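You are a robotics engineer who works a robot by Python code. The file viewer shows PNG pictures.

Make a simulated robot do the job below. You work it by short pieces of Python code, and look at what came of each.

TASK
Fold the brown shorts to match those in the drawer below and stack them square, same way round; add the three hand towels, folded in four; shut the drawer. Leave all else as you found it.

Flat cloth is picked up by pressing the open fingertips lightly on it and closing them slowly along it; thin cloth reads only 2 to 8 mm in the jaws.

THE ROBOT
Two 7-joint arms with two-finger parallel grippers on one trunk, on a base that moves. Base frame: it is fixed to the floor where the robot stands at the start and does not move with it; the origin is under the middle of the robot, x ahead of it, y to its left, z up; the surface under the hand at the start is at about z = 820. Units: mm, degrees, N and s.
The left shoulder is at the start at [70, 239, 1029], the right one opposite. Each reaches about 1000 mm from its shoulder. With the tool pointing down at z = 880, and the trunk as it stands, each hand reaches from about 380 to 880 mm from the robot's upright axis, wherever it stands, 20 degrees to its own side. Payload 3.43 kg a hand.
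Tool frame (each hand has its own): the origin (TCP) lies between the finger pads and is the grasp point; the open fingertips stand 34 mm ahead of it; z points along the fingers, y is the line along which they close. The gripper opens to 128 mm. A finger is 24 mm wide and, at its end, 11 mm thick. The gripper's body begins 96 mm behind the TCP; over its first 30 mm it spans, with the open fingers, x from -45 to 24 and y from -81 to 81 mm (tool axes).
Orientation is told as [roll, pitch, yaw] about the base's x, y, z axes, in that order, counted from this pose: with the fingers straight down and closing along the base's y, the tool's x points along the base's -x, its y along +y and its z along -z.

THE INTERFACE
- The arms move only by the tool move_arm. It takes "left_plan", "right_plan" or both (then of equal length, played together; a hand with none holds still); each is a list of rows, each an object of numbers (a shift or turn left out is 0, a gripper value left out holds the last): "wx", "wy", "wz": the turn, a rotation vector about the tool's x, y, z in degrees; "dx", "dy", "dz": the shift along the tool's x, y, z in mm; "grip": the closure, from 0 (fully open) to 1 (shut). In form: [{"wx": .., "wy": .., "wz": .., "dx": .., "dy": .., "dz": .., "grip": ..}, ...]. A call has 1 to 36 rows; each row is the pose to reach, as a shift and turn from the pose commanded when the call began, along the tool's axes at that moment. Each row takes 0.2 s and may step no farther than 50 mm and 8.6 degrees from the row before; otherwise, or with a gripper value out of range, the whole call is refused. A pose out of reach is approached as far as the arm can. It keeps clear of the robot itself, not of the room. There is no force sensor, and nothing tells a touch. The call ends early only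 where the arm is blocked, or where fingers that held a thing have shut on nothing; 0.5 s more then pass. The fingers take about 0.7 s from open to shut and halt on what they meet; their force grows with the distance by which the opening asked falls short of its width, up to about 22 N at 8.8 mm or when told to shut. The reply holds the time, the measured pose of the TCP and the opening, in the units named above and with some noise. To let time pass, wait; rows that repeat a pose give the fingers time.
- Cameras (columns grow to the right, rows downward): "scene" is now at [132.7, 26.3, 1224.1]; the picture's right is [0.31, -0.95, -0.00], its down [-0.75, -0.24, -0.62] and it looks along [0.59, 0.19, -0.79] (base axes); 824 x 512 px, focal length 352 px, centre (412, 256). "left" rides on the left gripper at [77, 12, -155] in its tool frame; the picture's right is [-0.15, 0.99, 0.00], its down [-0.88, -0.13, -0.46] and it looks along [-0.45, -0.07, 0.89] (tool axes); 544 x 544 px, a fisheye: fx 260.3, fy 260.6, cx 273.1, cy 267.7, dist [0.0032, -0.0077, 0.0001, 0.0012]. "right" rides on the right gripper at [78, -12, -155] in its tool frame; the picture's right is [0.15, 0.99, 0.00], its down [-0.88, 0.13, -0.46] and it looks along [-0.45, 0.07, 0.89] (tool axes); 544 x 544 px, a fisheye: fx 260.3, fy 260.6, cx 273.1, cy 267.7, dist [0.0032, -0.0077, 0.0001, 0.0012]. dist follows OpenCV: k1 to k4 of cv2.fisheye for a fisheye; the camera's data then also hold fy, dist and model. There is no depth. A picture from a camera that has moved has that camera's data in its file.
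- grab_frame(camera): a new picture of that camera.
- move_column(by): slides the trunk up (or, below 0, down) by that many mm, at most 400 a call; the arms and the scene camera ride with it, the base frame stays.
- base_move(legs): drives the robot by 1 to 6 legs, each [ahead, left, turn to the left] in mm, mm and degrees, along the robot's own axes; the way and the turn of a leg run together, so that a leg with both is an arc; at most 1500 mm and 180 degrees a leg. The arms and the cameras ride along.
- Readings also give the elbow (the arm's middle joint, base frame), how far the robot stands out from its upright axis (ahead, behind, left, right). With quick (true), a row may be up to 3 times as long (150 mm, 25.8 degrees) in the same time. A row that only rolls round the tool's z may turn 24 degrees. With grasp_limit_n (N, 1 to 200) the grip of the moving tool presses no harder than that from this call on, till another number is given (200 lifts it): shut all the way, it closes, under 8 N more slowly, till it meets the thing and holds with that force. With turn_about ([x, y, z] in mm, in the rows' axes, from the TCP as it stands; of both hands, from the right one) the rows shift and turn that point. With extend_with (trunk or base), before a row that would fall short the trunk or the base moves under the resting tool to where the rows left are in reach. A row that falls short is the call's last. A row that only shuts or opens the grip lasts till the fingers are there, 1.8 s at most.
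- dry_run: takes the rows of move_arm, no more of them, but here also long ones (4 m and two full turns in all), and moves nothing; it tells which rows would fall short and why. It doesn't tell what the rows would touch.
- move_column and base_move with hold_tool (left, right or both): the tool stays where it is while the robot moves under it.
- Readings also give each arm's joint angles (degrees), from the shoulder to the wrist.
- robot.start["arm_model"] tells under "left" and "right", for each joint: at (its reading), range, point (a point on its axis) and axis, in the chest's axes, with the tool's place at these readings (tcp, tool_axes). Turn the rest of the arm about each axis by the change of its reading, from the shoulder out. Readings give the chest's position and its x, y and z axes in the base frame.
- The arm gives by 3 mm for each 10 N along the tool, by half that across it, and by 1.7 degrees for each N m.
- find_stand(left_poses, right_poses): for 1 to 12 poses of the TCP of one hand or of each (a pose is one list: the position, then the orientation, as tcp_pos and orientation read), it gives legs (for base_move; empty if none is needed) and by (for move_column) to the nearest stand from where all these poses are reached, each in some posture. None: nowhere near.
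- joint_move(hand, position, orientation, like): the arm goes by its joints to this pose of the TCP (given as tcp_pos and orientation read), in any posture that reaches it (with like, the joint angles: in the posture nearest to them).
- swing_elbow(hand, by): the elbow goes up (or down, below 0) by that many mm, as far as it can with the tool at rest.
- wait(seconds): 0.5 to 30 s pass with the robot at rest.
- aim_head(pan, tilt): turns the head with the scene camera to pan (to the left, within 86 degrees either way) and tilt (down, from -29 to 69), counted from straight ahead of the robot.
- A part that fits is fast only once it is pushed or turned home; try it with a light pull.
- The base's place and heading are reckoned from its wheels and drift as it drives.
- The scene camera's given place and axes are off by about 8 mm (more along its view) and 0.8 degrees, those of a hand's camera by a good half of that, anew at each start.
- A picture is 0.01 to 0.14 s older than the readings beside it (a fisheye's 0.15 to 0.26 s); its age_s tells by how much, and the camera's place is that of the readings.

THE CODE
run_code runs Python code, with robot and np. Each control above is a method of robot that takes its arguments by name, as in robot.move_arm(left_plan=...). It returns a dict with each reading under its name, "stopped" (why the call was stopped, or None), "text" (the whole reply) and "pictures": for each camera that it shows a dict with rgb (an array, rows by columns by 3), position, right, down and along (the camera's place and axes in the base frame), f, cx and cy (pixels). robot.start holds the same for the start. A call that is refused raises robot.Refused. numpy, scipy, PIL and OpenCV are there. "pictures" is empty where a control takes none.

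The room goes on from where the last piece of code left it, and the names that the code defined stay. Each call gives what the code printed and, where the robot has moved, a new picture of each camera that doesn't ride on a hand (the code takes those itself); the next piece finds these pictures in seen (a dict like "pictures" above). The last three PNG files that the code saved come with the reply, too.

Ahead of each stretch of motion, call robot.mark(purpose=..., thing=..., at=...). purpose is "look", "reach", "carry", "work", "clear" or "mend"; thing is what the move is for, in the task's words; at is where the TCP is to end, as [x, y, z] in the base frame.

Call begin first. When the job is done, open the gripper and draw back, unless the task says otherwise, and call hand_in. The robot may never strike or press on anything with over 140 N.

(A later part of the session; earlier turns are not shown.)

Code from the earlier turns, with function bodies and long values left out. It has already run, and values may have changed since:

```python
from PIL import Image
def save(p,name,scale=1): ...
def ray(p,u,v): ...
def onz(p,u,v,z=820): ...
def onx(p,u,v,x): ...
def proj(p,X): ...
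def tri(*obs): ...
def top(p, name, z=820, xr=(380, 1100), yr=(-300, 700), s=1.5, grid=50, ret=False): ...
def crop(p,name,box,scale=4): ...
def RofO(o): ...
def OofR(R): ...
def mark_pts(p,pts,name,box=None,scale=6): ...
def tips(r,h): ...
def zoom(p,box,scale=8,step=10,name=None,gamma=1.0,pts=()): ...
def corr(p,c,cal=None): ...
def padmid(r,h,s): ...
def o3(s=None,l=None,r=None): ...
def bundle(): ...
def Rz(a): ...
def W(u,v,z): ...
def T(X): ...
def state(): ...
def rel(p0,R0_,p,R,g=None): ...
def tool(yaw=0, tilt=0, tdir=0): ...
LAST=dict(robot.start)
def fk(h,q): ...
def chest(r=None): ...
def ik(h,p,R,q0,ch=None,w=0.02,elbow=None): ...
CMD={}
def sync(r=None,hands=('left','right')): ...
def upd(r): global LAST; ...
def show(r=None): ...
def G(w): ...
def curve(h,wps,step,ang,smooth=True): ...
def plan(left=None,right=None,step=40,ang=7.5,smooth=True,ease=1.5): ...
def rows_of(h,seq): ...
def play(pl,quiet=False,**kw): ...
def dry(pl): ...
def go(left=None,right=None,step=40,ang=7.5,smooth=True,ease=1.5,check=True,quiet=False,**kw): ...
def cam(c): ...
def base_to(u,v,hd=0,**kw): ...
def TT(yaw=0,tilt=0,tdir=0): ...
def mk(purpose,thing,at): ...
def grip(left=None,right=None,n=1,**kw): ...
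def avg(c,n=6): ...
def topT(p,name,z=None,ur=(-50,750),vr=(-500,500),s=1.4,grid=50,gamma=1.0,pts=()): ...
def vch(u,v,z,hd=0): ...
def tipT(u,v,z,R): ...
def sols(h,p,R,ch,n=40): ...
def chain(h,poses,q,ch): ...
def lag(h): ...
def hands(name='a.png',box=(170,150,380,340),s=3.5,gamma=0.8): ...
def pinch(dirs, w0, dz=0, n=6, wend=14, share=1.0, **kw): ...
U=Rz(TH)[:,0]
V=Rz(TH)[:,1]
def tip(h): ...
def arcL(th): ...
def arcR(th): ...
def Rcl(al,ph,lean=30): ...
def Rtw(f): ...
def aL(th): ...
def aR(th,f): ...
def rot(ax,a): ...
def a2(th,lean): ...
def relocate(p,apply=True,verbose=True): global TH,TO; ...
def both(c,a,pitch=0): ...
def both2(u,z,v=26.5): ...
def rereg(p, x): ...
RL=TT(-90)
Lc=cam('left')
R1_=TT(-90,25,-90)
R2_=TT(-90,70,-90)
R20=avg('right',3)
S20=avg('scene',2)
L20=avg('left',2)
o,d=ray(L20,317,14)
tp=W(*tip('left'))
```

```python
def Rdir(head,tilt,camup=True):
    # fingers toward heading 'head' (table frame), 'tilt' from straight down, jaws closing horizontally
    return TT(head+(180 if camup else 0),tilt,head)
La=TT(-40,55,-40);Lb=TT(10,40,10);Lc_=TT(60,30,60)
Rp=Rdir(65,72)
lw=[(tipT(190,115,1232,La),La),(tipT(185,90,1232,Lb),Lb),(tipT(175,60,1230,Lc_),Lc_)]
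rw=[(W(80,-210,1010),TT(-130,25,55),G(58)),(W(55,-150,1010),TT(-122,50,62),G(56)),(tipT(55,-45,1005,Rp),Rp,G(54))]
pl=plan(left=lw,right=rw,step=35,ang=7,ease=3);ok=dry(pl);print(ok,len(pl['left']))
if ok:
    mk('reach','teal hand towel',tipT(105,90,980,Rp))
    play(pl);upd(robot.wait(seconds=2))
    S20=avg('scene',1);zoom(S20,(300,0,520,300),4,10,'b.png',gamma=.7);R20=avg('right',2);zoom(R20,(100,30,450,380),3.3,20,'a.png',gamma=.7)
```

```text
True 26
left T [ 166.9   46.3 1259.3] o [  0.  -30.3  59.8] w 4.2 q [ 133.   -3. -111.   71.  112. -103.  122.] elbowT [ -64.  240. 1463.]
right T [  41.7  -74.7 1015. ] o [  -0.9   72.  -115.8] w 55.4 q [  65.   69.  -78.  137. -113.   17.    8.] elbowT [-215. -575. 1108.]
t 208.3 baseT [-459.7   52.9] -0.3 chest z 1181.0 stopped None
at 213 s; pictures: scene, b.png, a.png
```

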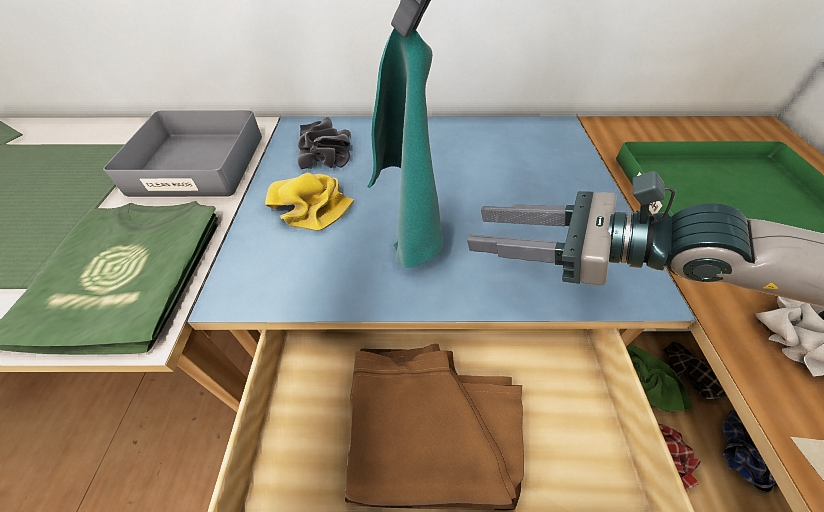

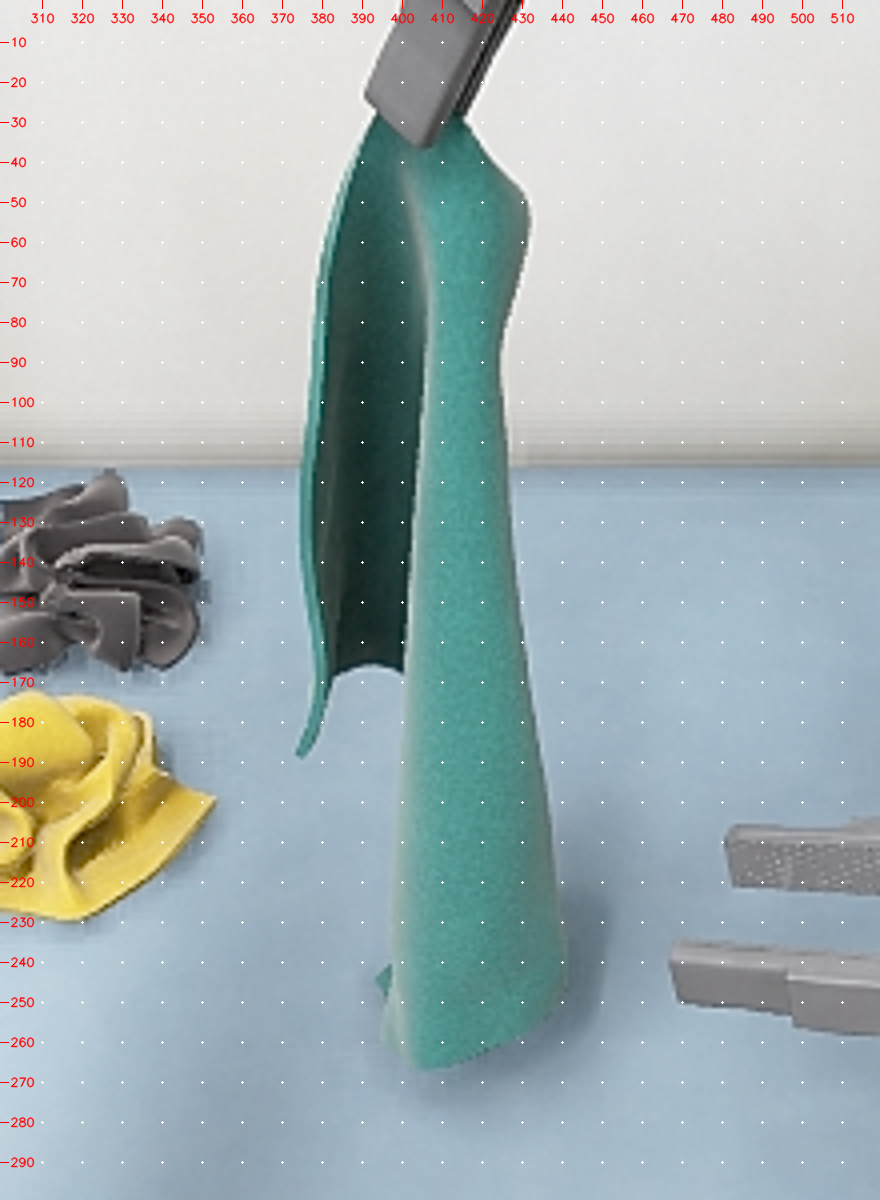

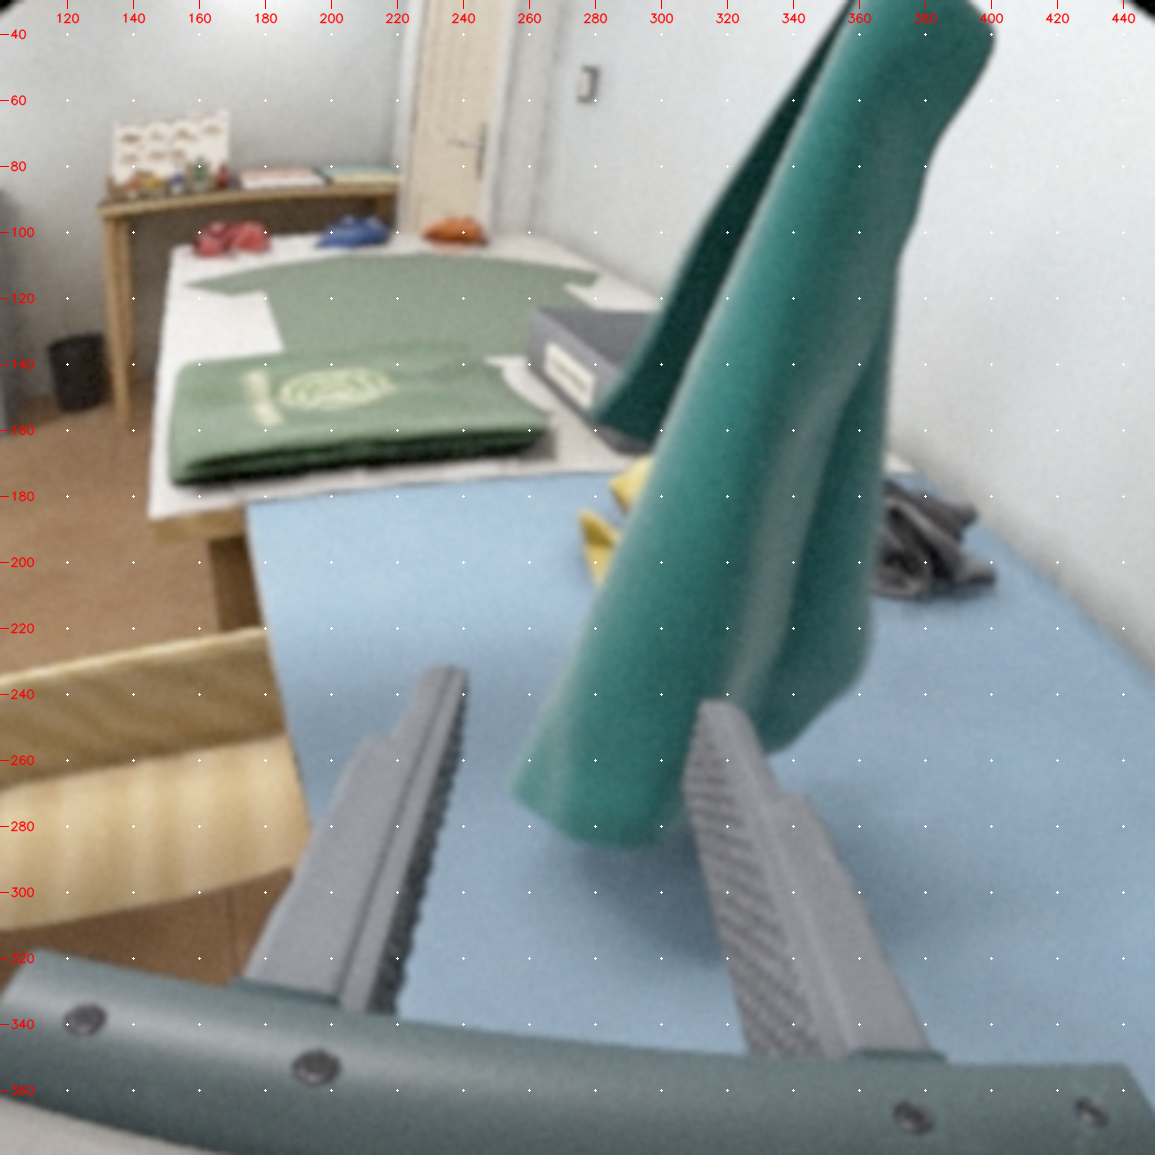

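```python
S20=cam('scene');R20=cam('right');L20=cam('left')
zoom(S20,(355,130,425,210),9,5,'a.png',gamma=.6);zoom(R20,(260,90,340,180),8,5,'b.png',gamma=.6);zoom(L20,(120,0,440,340),3,20,'c.png',gamma=.7)
Y,e=tri((S20,374.5,188.5),(R20,279.5,156.5));print(T(Y),e,np.linalg.norm(Y-W(*tip('left'))))
def epi(p1,uv,p2,ts):
    o,d=ray(p1,*uv)
    for t in ts: print(t,T(o+t*d),proj(p2,o+t*d))
epi(S20,(379.5,172),R20,range(560,660,20))
```

```text
[ 124.6  108.3 1018.9] [0.8, 0.8] 222.33686180611
560 [ 132.2   98.8 1046. ] [291.9 139.3]
580 [ 148.1  100.6 1034.1] [300.7 147.7]
600 [ 164.1  102.5 1022.2] [308.8 155.6]
620 [ 180.1  104.3 1010.3] [316.3 163. ]
640 [196.  106.1 998.4] [323.1 170. ]
at 213 s; pictures: a.png, b.png, c.png
```

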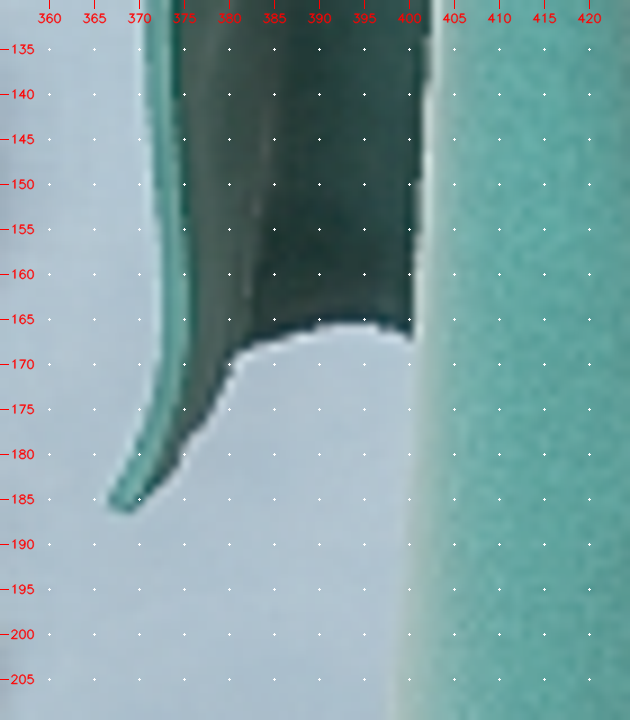

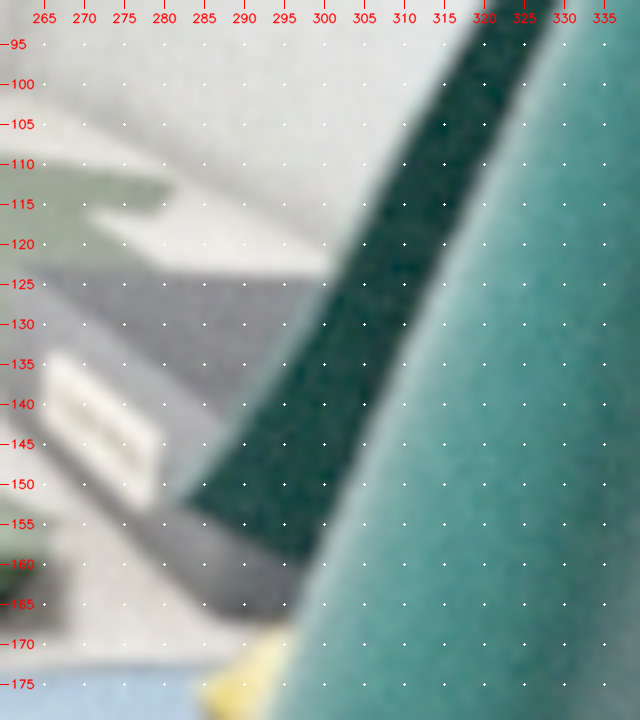

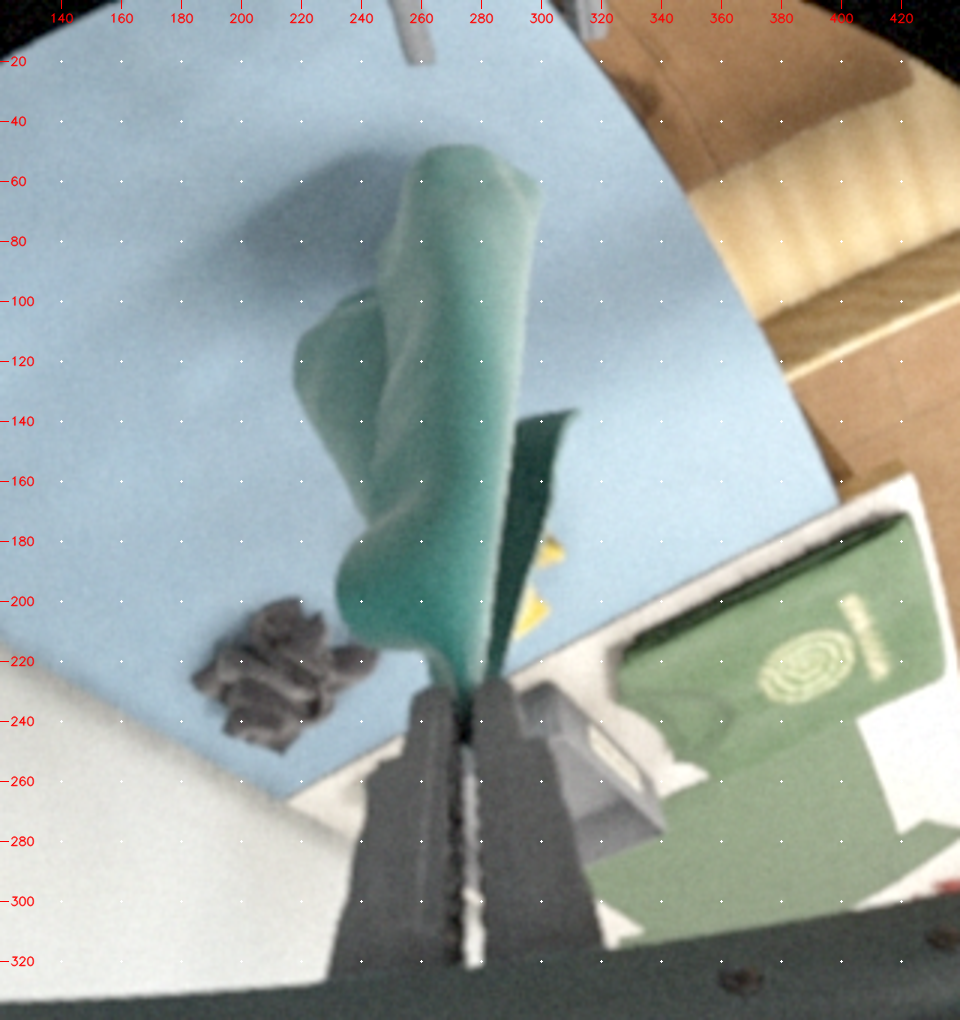

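```python
Rq=Rdir(14,76)
mk('reach','teal hand towel',tipT(152,110,1037,Rq))
go(right=[(tipT(45,35,1030,Rdir(38,75)),Rdir(38,75),G(48)),(tipT(88,96,1053,Rq),Rq,G(42))],step=35)
S20=cam('scene');R20=cam('right');L20=cam('left')
zoom(S20,(330,110,450,260),6,10,'a.png',gamma=.6);zoom(R20,(190,130,370,330),5,10,'b.png',gamma=.6);zoom(L20,(220,60,400,260),4,10,'c.png',gamma=.7)
```

```text
DRY: right hand would fall short: row 2, 3, 4, 5, 6, 7, 8, 9 (row 2: joint 4 at its end (1 is at the shoulder); short by 8.0 mm and 2.0 degrees; another posture of the arm reaches the last pose; with extend_with the robot looks for a place from which the rows are in reach)
Traceback (most recent call last):
  File "code70", line 4, in <module>
    go(right=[(tipT(45,35,1030,Rdir(38,75)),Rdir(38,75),G(48)),(tipT(88,96,1053,Rq),Rq,G(42))],step=35)
    ~~^^^^^^^^^^^^^^^^^^^^^^^^^^^^^^^^^^^^^^^^^^^^^^^^^^^^^^^^^^^^^^^^^^^^^^^^^^^^^^^^^^^^^^^^^^^^^^^^^
  File "code10", line 84, in go
    if check and not dry(pl): raise RuntimeError('out of reach')
                              ^^^^^^^^^^^^^^^^^^^^^^^^^^^^^^^^^^
RuntimeError: out of reach
at 213 s; pictures: scene
```

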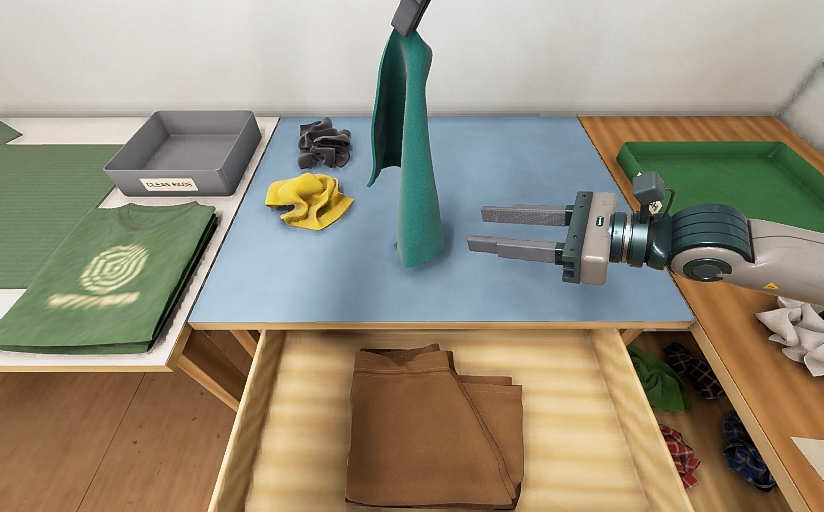

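```python
Rq=Rdir(20,55)
mk('reach','teal hand towel',tipT(150,110,1034,Rq))
go(right=[(tipT(72,40,1050,Rdir(45,60)),Rdir(45,60),G(48)),(tipT(100,96,1066,Rq),Rq,G(42))],step=35)
S20=cam('scene');R20=cam('right');L20=cam('left')
zoom(S20,(330,110,450,260),6,10,'a.png',gamma=.6);zoom(R20,(190,130,370,330),5,10,'b.png',gamma=.6);zoom(L20,(220,60,400,260),4,10,'c.png',gamma=.7)
```

```text
DRY: right hand would fall short: row 3, 4, 5, 6, 7, 8, 9 (row 3: joint 4 at its end (1 is at the shoulder); short by 17.0 mm and 4.0 degrees; another posture of the arm reaches the last pose; with extend_with the robot looks for a place from which the rows are in reach)
Traceback (most recent call last):
  File "code71", line 4, in <module>
    go(right=[(tipT(72,40,1050,Rdir(45,60)),Rdir(45,60),G(48)),(tipT(100,96,1066,Rq),Rq,G(42))],step=35)
    ~~^^^^^^^^^^^^^^^^^^^^^^^^^^^^^^^^^^^^^^^^^^^^^^^^^^^^^^^^^^^^^^^^^^^^^^^^^^^^^^^^^^^^^^^^^^^^^^^^^^
  File "code10", line 84, in go
    if check and not dry(pl): raise RuntimeError('out of reach')
                              ^^^^^^^^^^^^^^^^^^^^^^^^^^^^^^^^^^
RuntimeError: out of reach
at 213 s; pictures: scene
```

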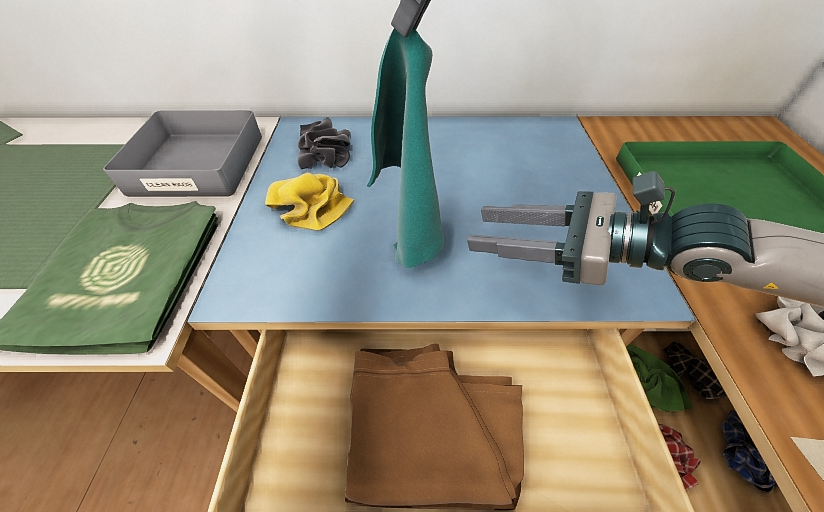

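```python
Rq=Rdir(20,62)
mk('reach','teal hand towel',tipT(230,125,1036,Rq))
go(left=[(CMD['left'][0]+45*U+8*V,),(CMD['left'][0]+80*U+15*V,)],right=[(tipT(122,40,1035,Rdir(48,66)),Rdir(48,66),G(48)),(tipT(168,105,1066,Rq),Rq,G(42))],step=25,ang=5,ease=4)
upd(robot.wait(seconds=2))
S20=cam('scene');R20=cam('right');L20=cam('left')
zoom(S20,(330,90,470,240),6,10,'a.png',gamma=.6);zoom(R20,(190,130,370,330),5,10,'b.png',gamma=.6);zoom(L20,(220,60,400,260),4,10,'c.png',gamma=.7)
```

```text
left T [ 246.8   60.8 1259.1] o [  0.  -30.3  59.9] w 4.2 q [ 127.   -7. -113.   53.  106. -104.  108.] elbowT [ -40.  212. 1424.]
right T [ 140.    95.  1081.8] o [  -0.2   62.1 -160.3] w 43.4 q [  74.   17.  -70.  131. -157.  101.   71.] elbowT [  19. -280. 1073.]
t 217.2 baseT [-459.7   52.9] -0.3 chest z 1180.0 stopped None
at 220 s; pictures: scene, a.png, b.png, c.png
```

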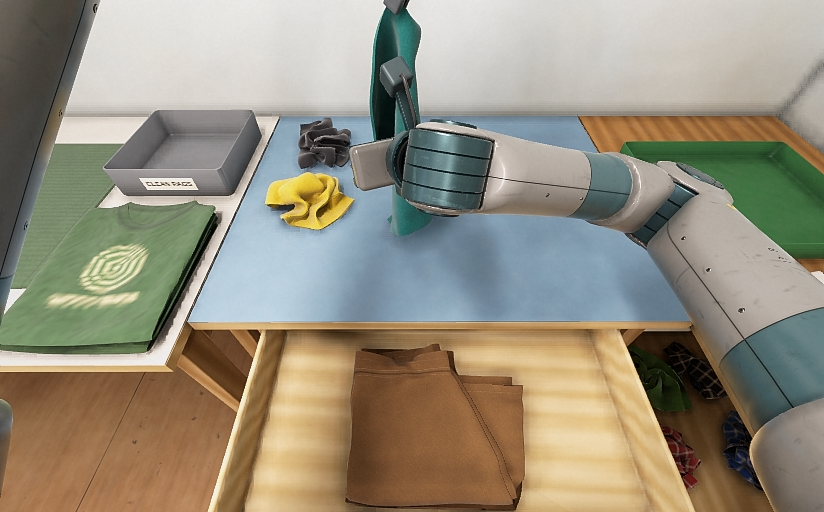

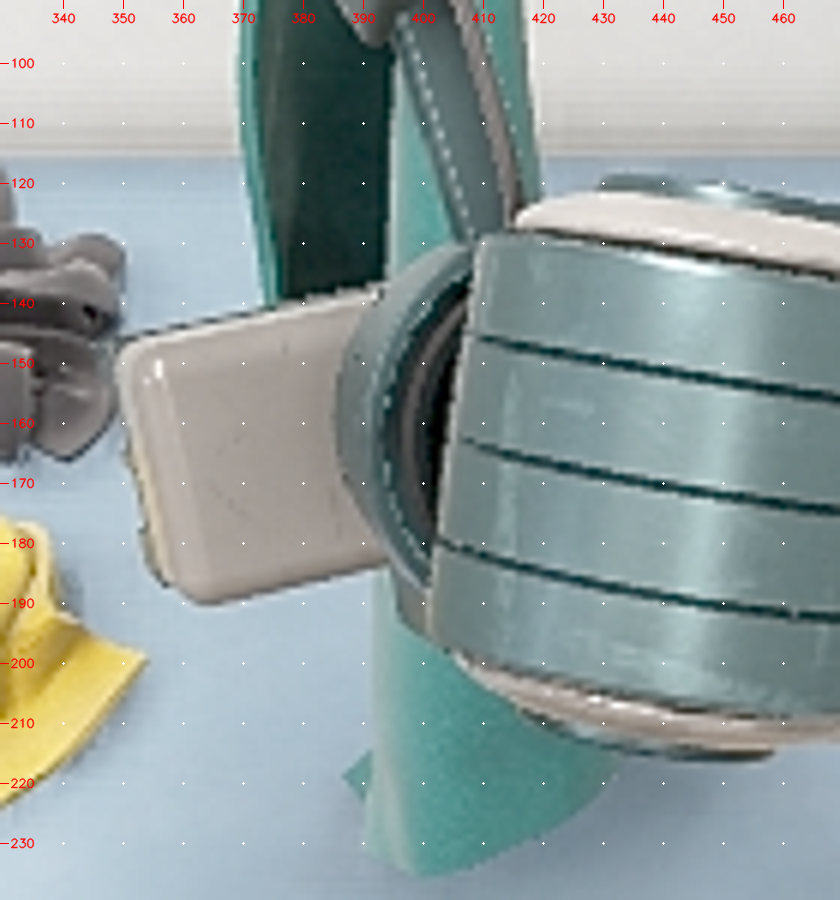

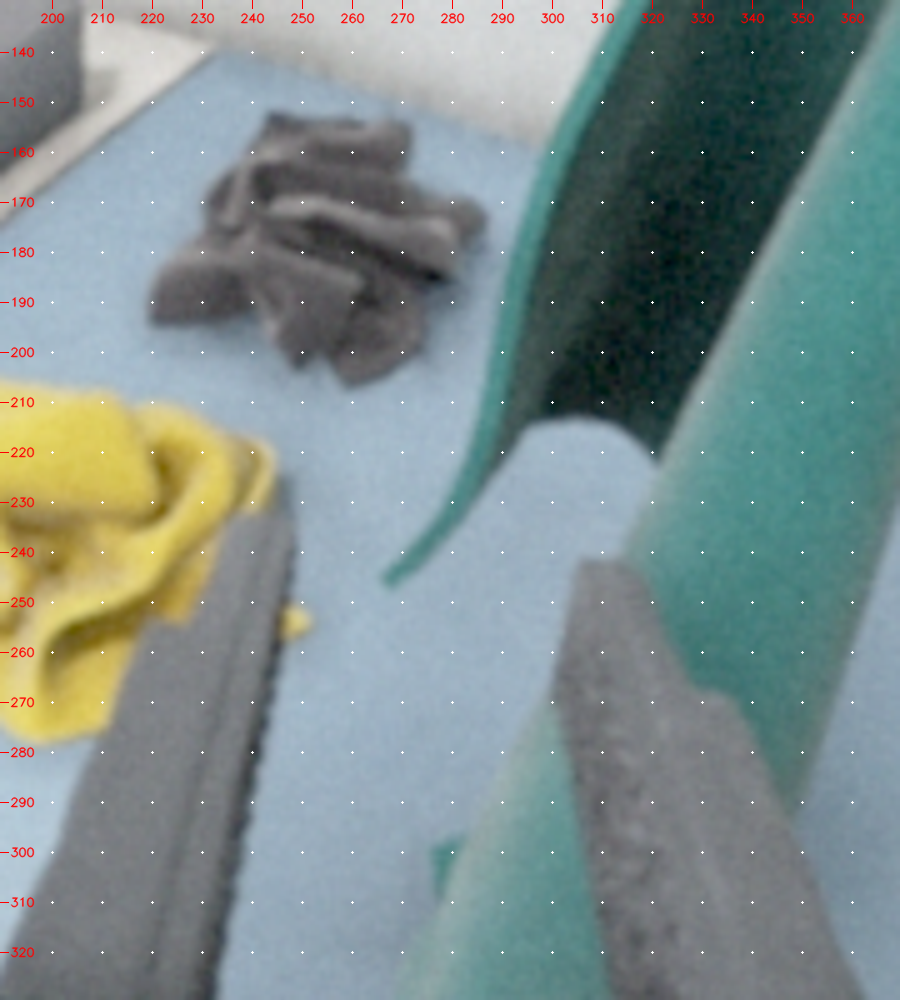

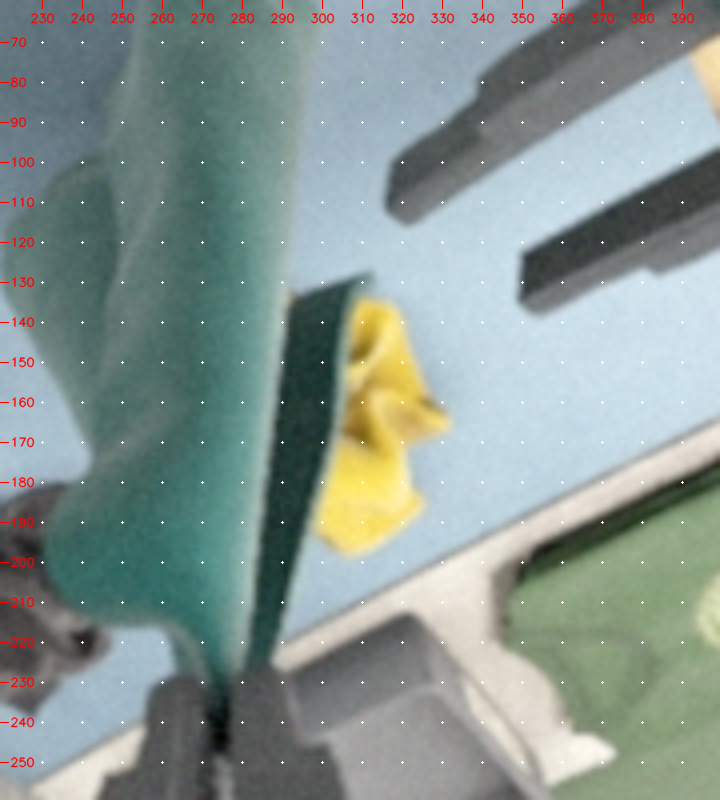

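```python
Y,e=tri((R20,267,246),(L20,312.5,127.5));B=T(Y);print(B,e)
assert np.linalg.norm(B-[205,125,1020])<25
tgt=B+[30,-6,15];print(tgt)
go(right=[(tipT(*tgt,Rq),)],step=18,quiet=True)
R21=cam('right');L21=cam('left')
Image.fromarray(np.hstack([zoom(R21,(190,150,370,330),4,20,gamma=.6),zoom(L21,(220,60,400,240),4,20,gamma=.7)])).save('a.png')
```

```text
[ 206.4  123.3 1018.7] [0.0, 0.0]
[ 236.4  117.3 1033.7]
at 223 s; pictures: scene, a.png
```

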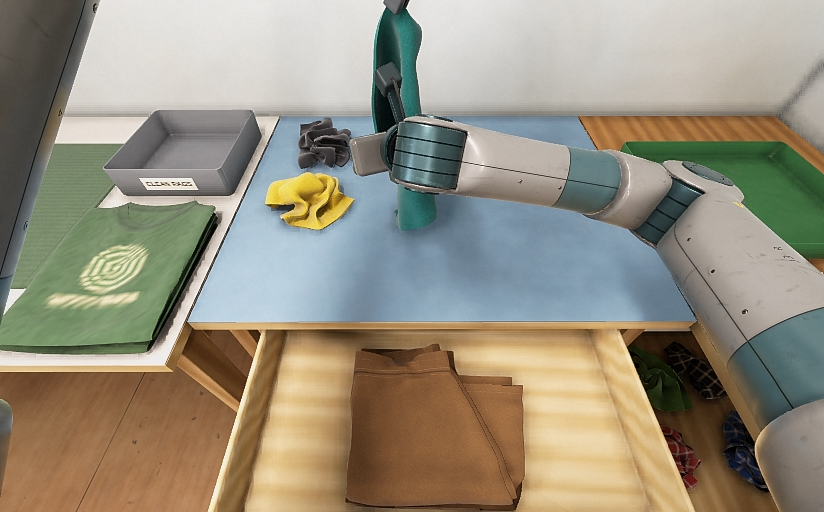

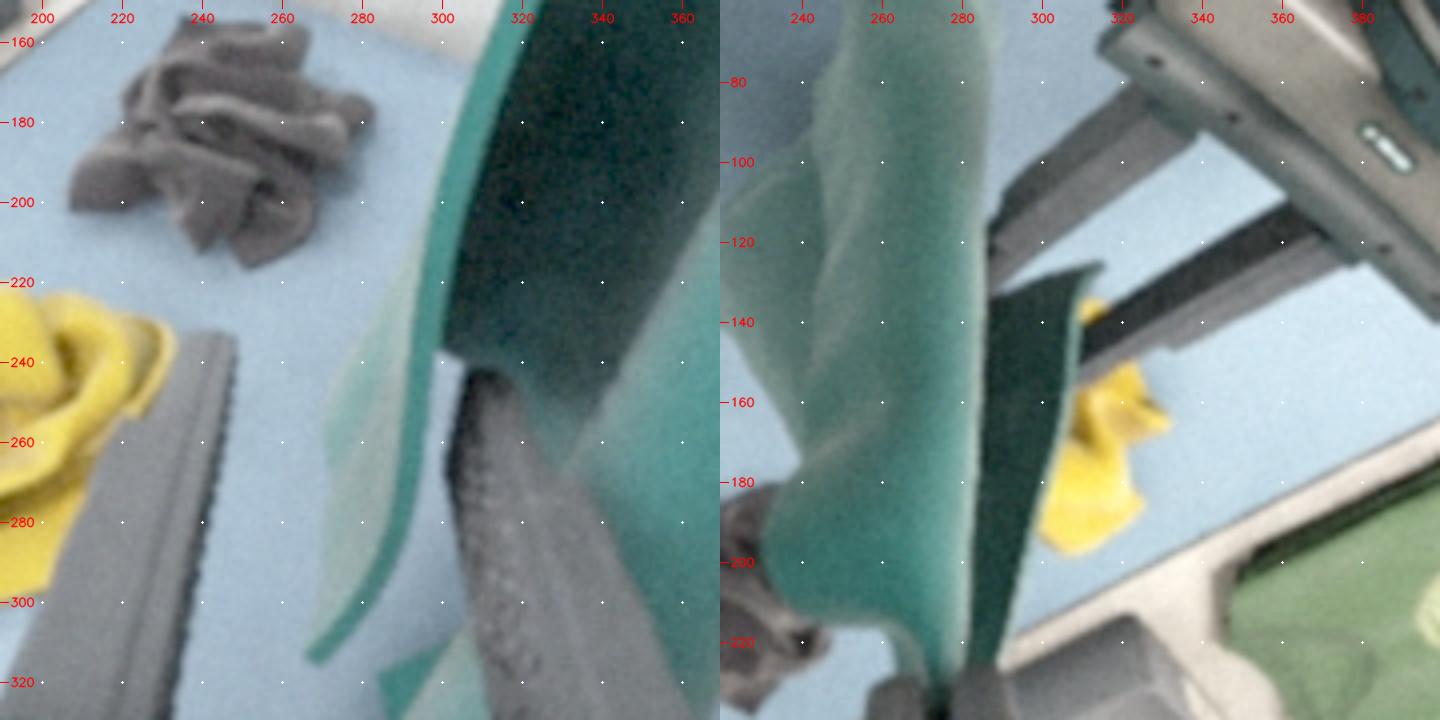

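```python
grip(right=1);print(LAST['right_grip_width'])
tl,tr=tip('left'),tip('right');print(tl,tr,np.linalg.norm(tl-tr))
Ls=[TT(80,22,60),TT(100,15,40),TT(115,12,0)];Rs=[TT(-140,52,35),TT(-112,35,45),TT(-90,22,45)]
lp=[(235,80,1232),(205,85,1236),(185,85,1240)];rp=[(165,30,1060),(150,-60,1130),(185,-112,1240)]
for a,b in zip(lp,rp): print(round(np.linalg.norm(np.array(a)-b)))
pl=plan(left=[(tipT(*p,R),R) for p,R in zip(lp,Ls)],right=[(tipT(*p,R),R) for p,R in zip(rp,Rs)],step=30,ang=7,ease=3);print(dry(pl),len(pl['left']))
print([round(np.linalg.norm(a[0]+a[1][:,2]*34-b[0]-b[1][:,2]*34)) for a,b in zip(pl['left'],pl['right'])])
```

```text
4.2
[ 255.   75. 1230.] [ 236.4  117.3 1033.7] 201.65766593757448
192
188
197
True 16
[200, 198, 196, 195, 193, 191, 189, 188, 187, 188, 187, 187, 188, 191, 195, 197]
at 227 s; pictures: scene
```

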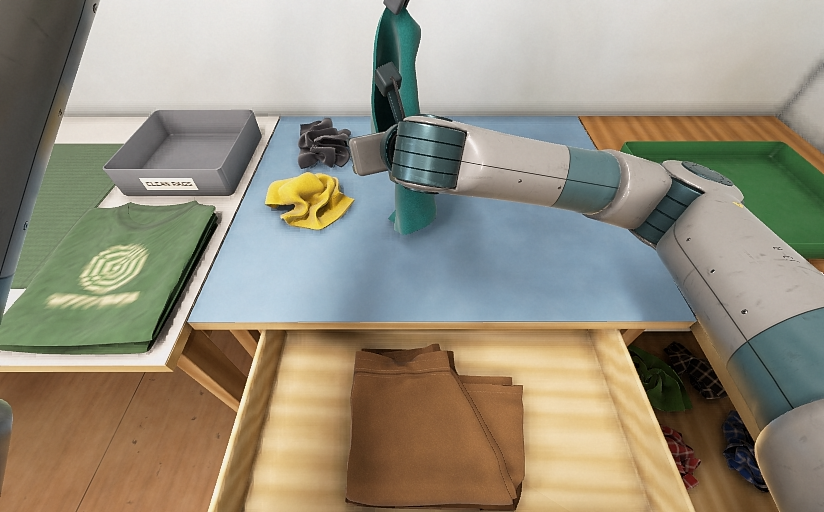

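```python
mk('work','teal hand towel',tipT(185,-112,1240,Rs[-1]))
play(pl)
S21=cam('scene');zoom(S21,(300,0,600,320),3.6,10,'a.png',gamma=.7);hands('b.png',(60,0,490,400),1.8,gamma=.7)
```

```text
left T [ 178.6   83.7 1274. ] o [-10.6   5.6 114.7] w 4.2 q [ 135.   13. -111.   78.  124.  -85.  173.] elbowT [ -76.  359. 1472.]
right T [ 176.  -120.2 1271.7] o [ 15.7  15.2 -87.6] w 4.2 q [108.  36. -67.  92. -79. 101. -30.] elbowT [ -45. -417. 1306.]
t 231.5 baseT [-459.7   52.9] -0.3 chest z 1181.0 stopped None
at 235 s; pictures: scene, a.png, b.png
```

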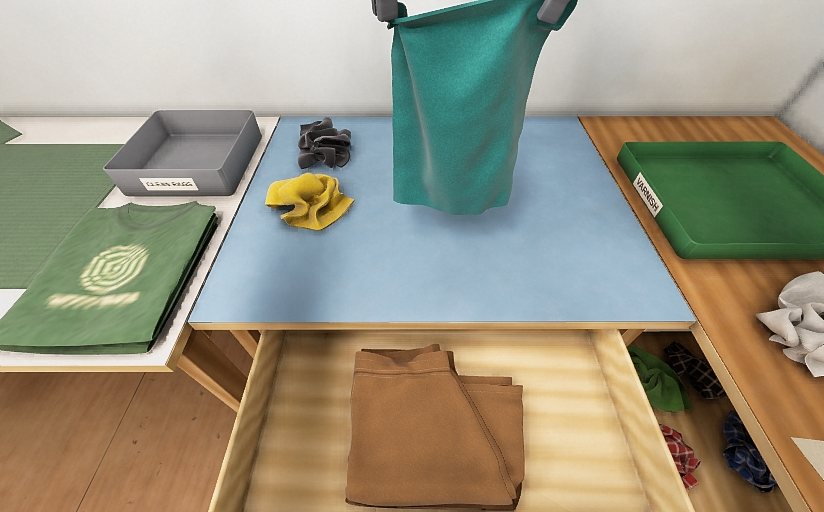

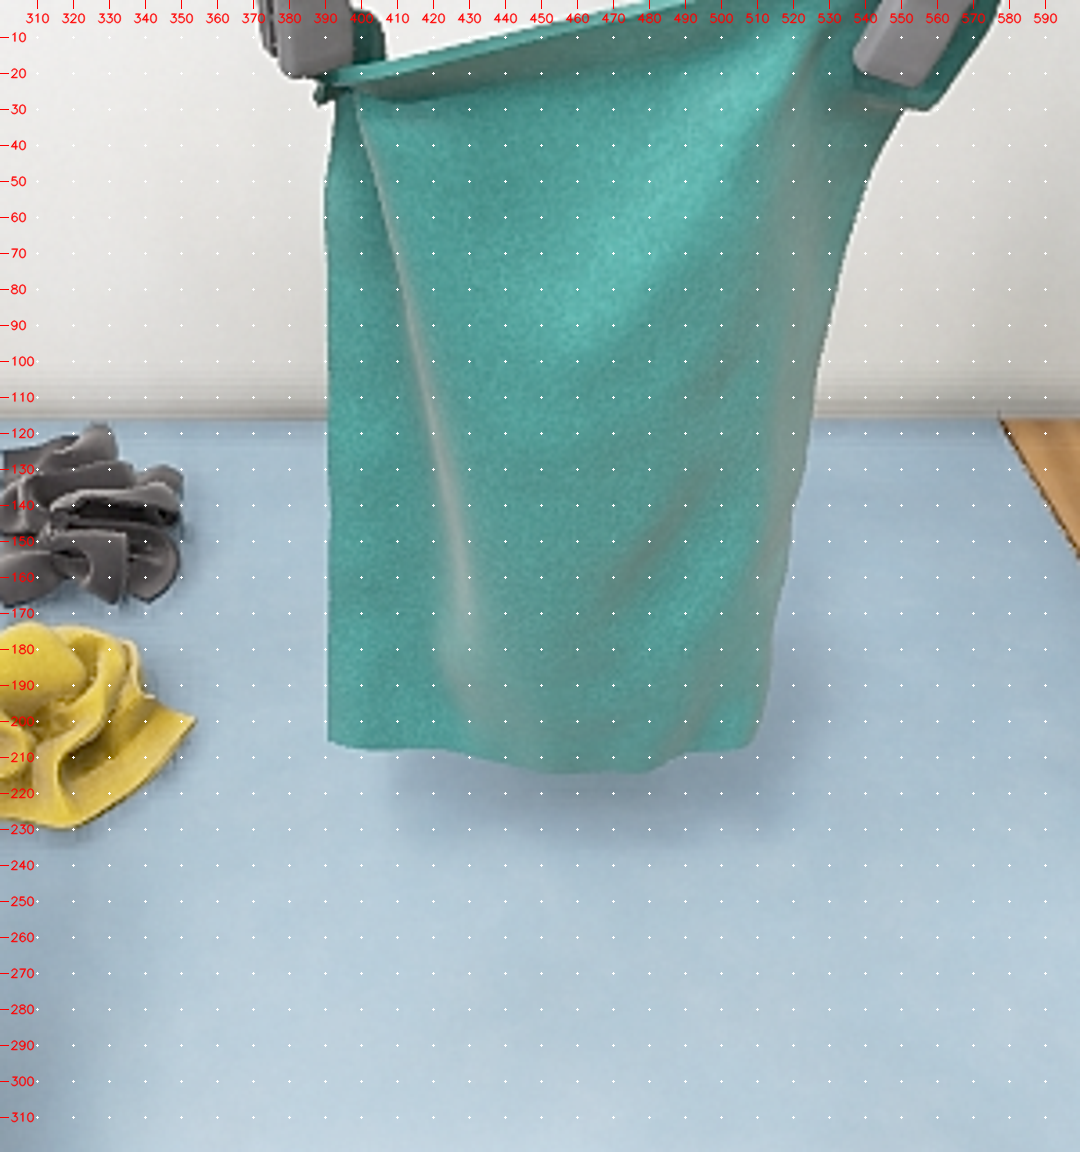

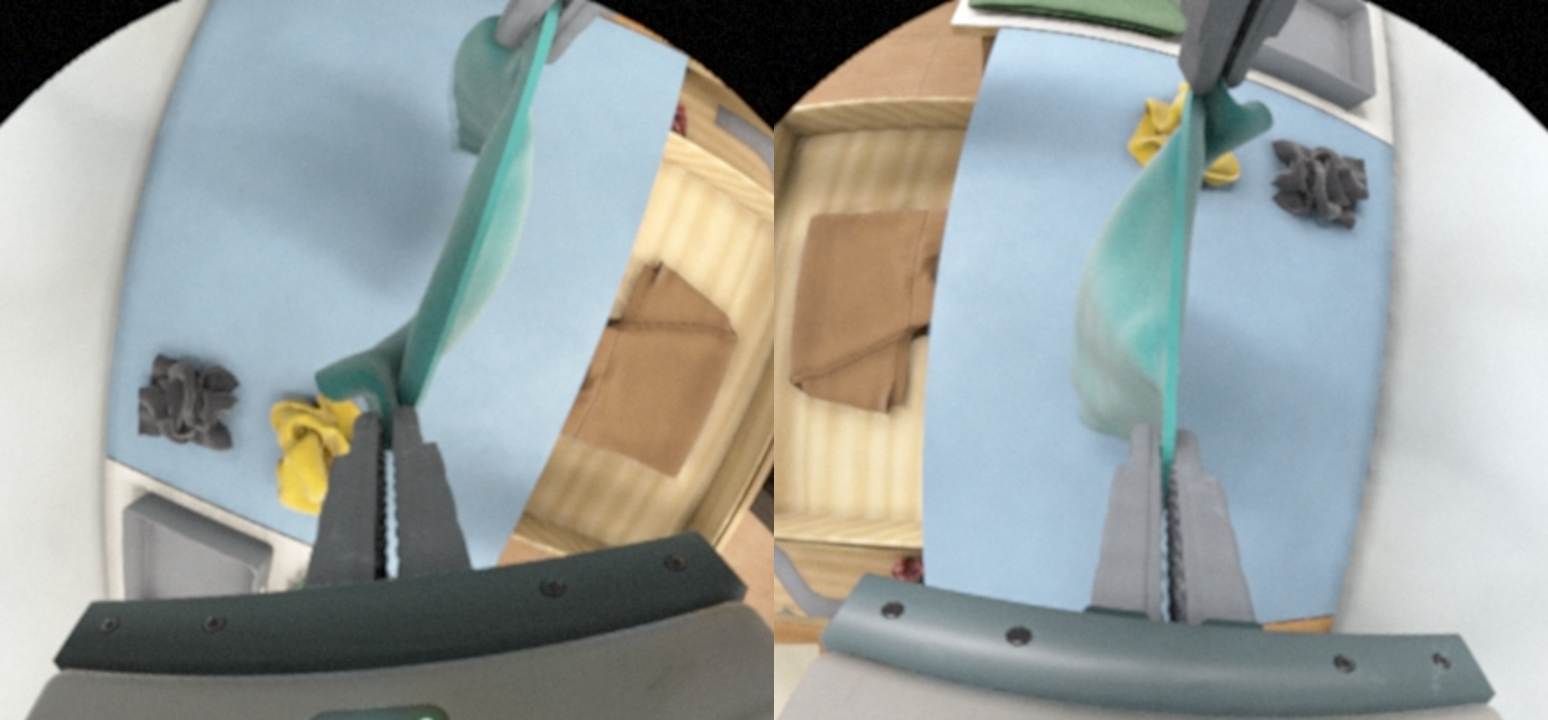

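```python
def LR(u,z,lean,vl=55,w=199,yl=95):
    a=rot(V,-lean)@TT(yl,0,0);b=rot(V,-lean)@TT(-90,12,90);return (tipT(u,vl,z,a),a),(tipT(u,vl-w,z,b),b)
ks=[LR(290,1215,25,68,198,105),LR(385,1165,38),LR(345,1095,38),LR(240,985,38),LR(140,890,40),LR(75,845,42)]
pl=plan(left=[k[0] for k in ks],right=[k[1] for k in ks],step=28,ang=6,ease=3);ok=dry(pl);print(ok,len(pl['left']))
if ok:
    mk('work','teal hand towel',W(52,-45,870))
    play(pl)
    S21=cam('scene');topT(S21,'a.png',z=824,ur=(-20,520),vr=(-300,250),s=2,gamma=.8);hands('b.png',(60,0,490,400),1.8,gamma=.7)
```

```text
DRY: left hand would fall short: row 24, 25, 26, 27 (row 24: joint 6, 7 at its end (1 is at the shoulder); short by 9.0 mm and 0.0 degrees; another posture of the arm reaches the last pose; with extend_with the robot looks for a place from which the rows are in reach)
False 27
at 235 s; pictures: scene
```

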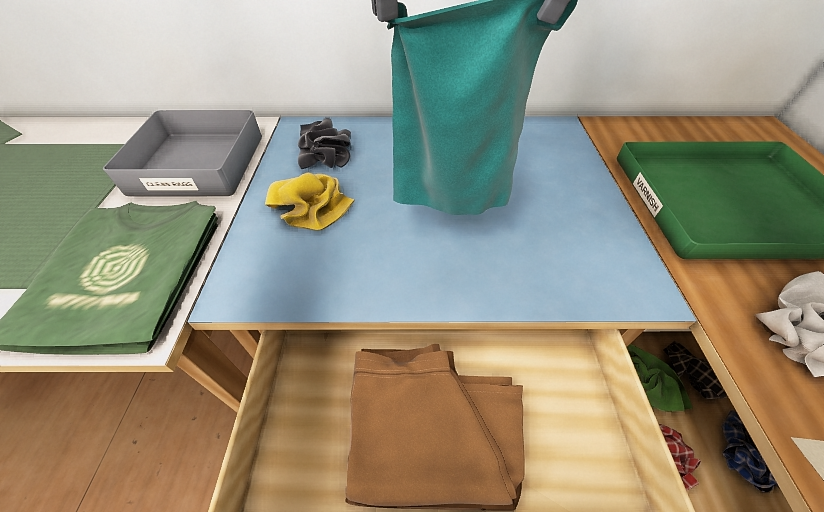

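```python
for yl,ln in((80,30),(70,25),(60,20)):
    ks=[LR(290,1215,25,68,198,105),LR(385,1165,38),LR(345,1095,38,yl=90),LR(240,985,35,yl=(90+yl)/2),LR(140,890,ln,yl=yl),LR(75,845,ln,yl=yl)]
    pl=plan(left=[k[0] for k in ks],right=[k[1] for k in ks],step=28,ang=6,ease=3);ok=dry(pl);print(yl,ok,len(pl['left']))
    if ok: break
if ok:
    mk('work','teal hand towel',W(58,-45,875))
    play(pl)
    S21=cam('scene');topT(S21,'a.png',z=824,ur=(-20,520),vr=(-300,250),s=2,gamma=.8);hands('b.png',(60,0,490,400),1.8,gamma=.7)
```

```text
80 True 27
left T [ 58.3  54.2 875.8] o [-29.9  -4.1  81.5] w 4.2 q [  61.   16.  -78.  127.   37. -113.  173.] elbowT [-13. 378. 985.]
right T [  60.4 -150.3  873.3] o [ 30.7  10.  -84. ] w 4.2 q [  67.   56.  -84.  138. -137.   75.   -8.] elbowT [-141. -525. 1082.]
t 240.8 baseT [-459.7   52.9] -0.3 chest z 1181.0 stopped None
at 241 s; pictures: scene, a.png, b.png
```

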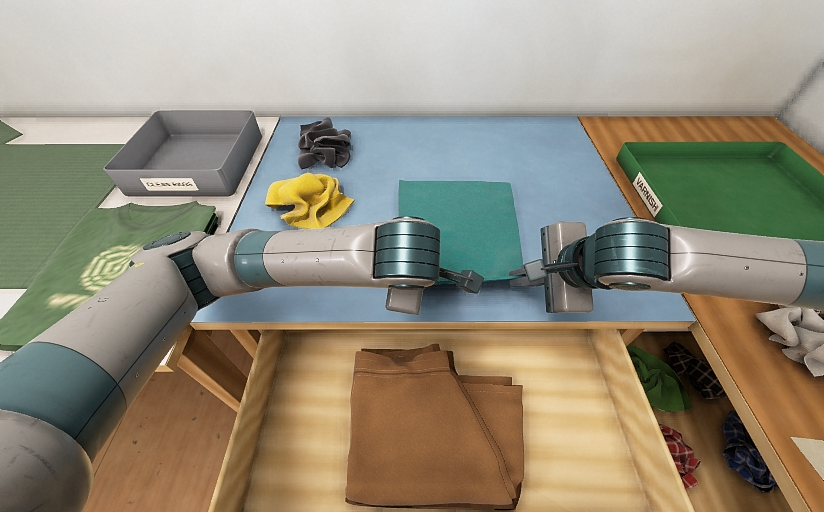

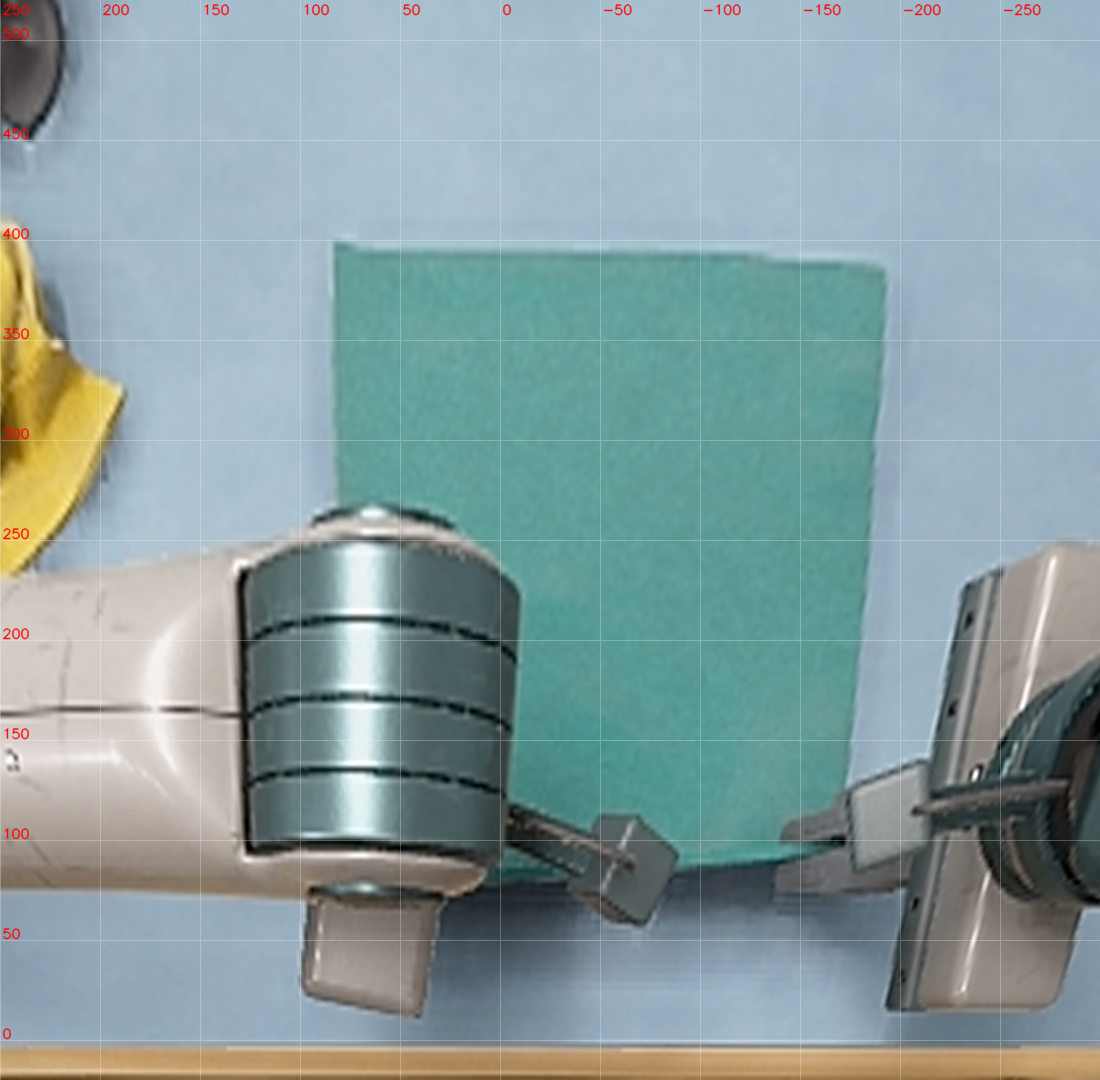

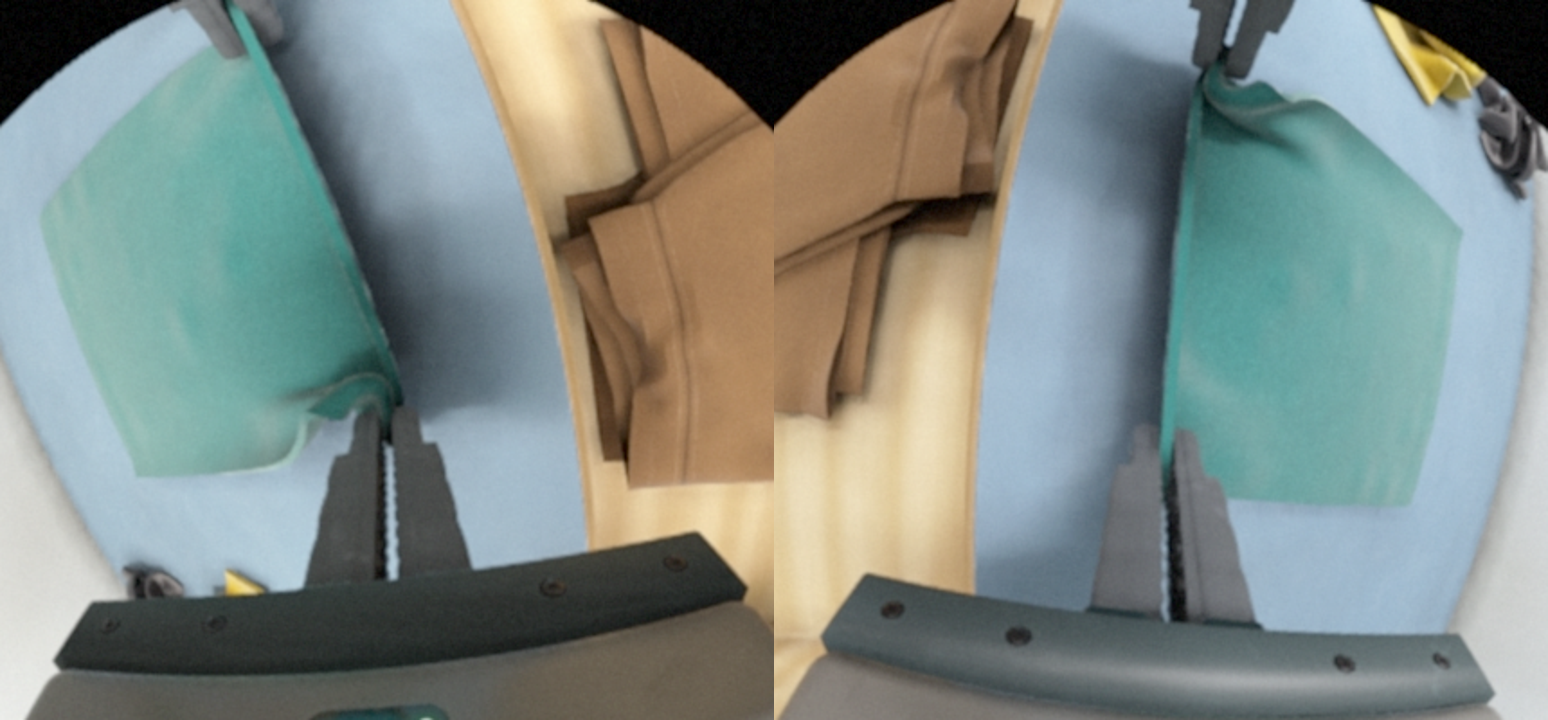

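```python
a,b=CMD['left'][1],CMD['right'][1]
mk('clear','teal hand towel',W(130,130,950))
go(left=[(tipT(66,56,843,a),a,G(30)),(tipT(45,80,858,a),a,G(44)),(W(80,150,960),TT(60,15,0),G(50))],right=[(tipT(66,-144,843,b),b,G(30)),(tipT(45,-160,858,b),b,G(44)),(W(80,-240,960),TT(-90,15,0),G(50))],step=30)
S22=avg('scene',3);topT(S22,'a.png',z=824,ur=(-20,520),vr=(-300,250),s=2,gamma=.8);hands('b.png',(60,0,490,400),1.8,gamma=.7)
```

```text
DRY: left hand would fall short: row 2, 3 (row 2: joint 6, 7 at its end (1 is at the shoulder); short by 6.0 mm and 0.0 degrees; another posture of the arm reaches the last pose; with extend_with the robot looks for a place from which the rows are in reach)
Traceback (most recent call last):
  File "code78", line 4, in <module>
    go(left=[(tipT(66,56,843,a),a,G(30)),(tipT(45,80,858,a),a,G(44)),(W(80,150,960),TT(60,15,0),G(50))],right=[(tipT(66,-144,843,b),b,G(30)),(tipT(45,-160,858,b),b,G(44)),(W(80,-240,960),TT(-90,15,0),G(50))],step=30)
    ~~^^^^^^^^^^^^^^^^^^^^^^^^^^^^^^^^^^^^^^^^^^^^^^^^^^^^^^^^^^^^^^^^^^^^^^^^^^^^^^^^^^^^^^^^^^^^^^^^^^^^^^^^^^^^^^^^^^^^^^^^^^^^^^^^^^^^^^^^^^^^^^^^^^^^^^^^^^^^^^^^^^^^^^^^^^^^^^^^^^^^^^^^^^^^^^^^^^^^^^^^^^^^^^^^^^
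  File "code10", line 84, in go
    if check and not dry(pl): raise RuntimeError('out of reach')
                              ^^^^^^^^^^^^^^^^^^^^^^^^^^^^^^^^^^
RuntimeError: out of reach
at 241 s; pictures: scene
```

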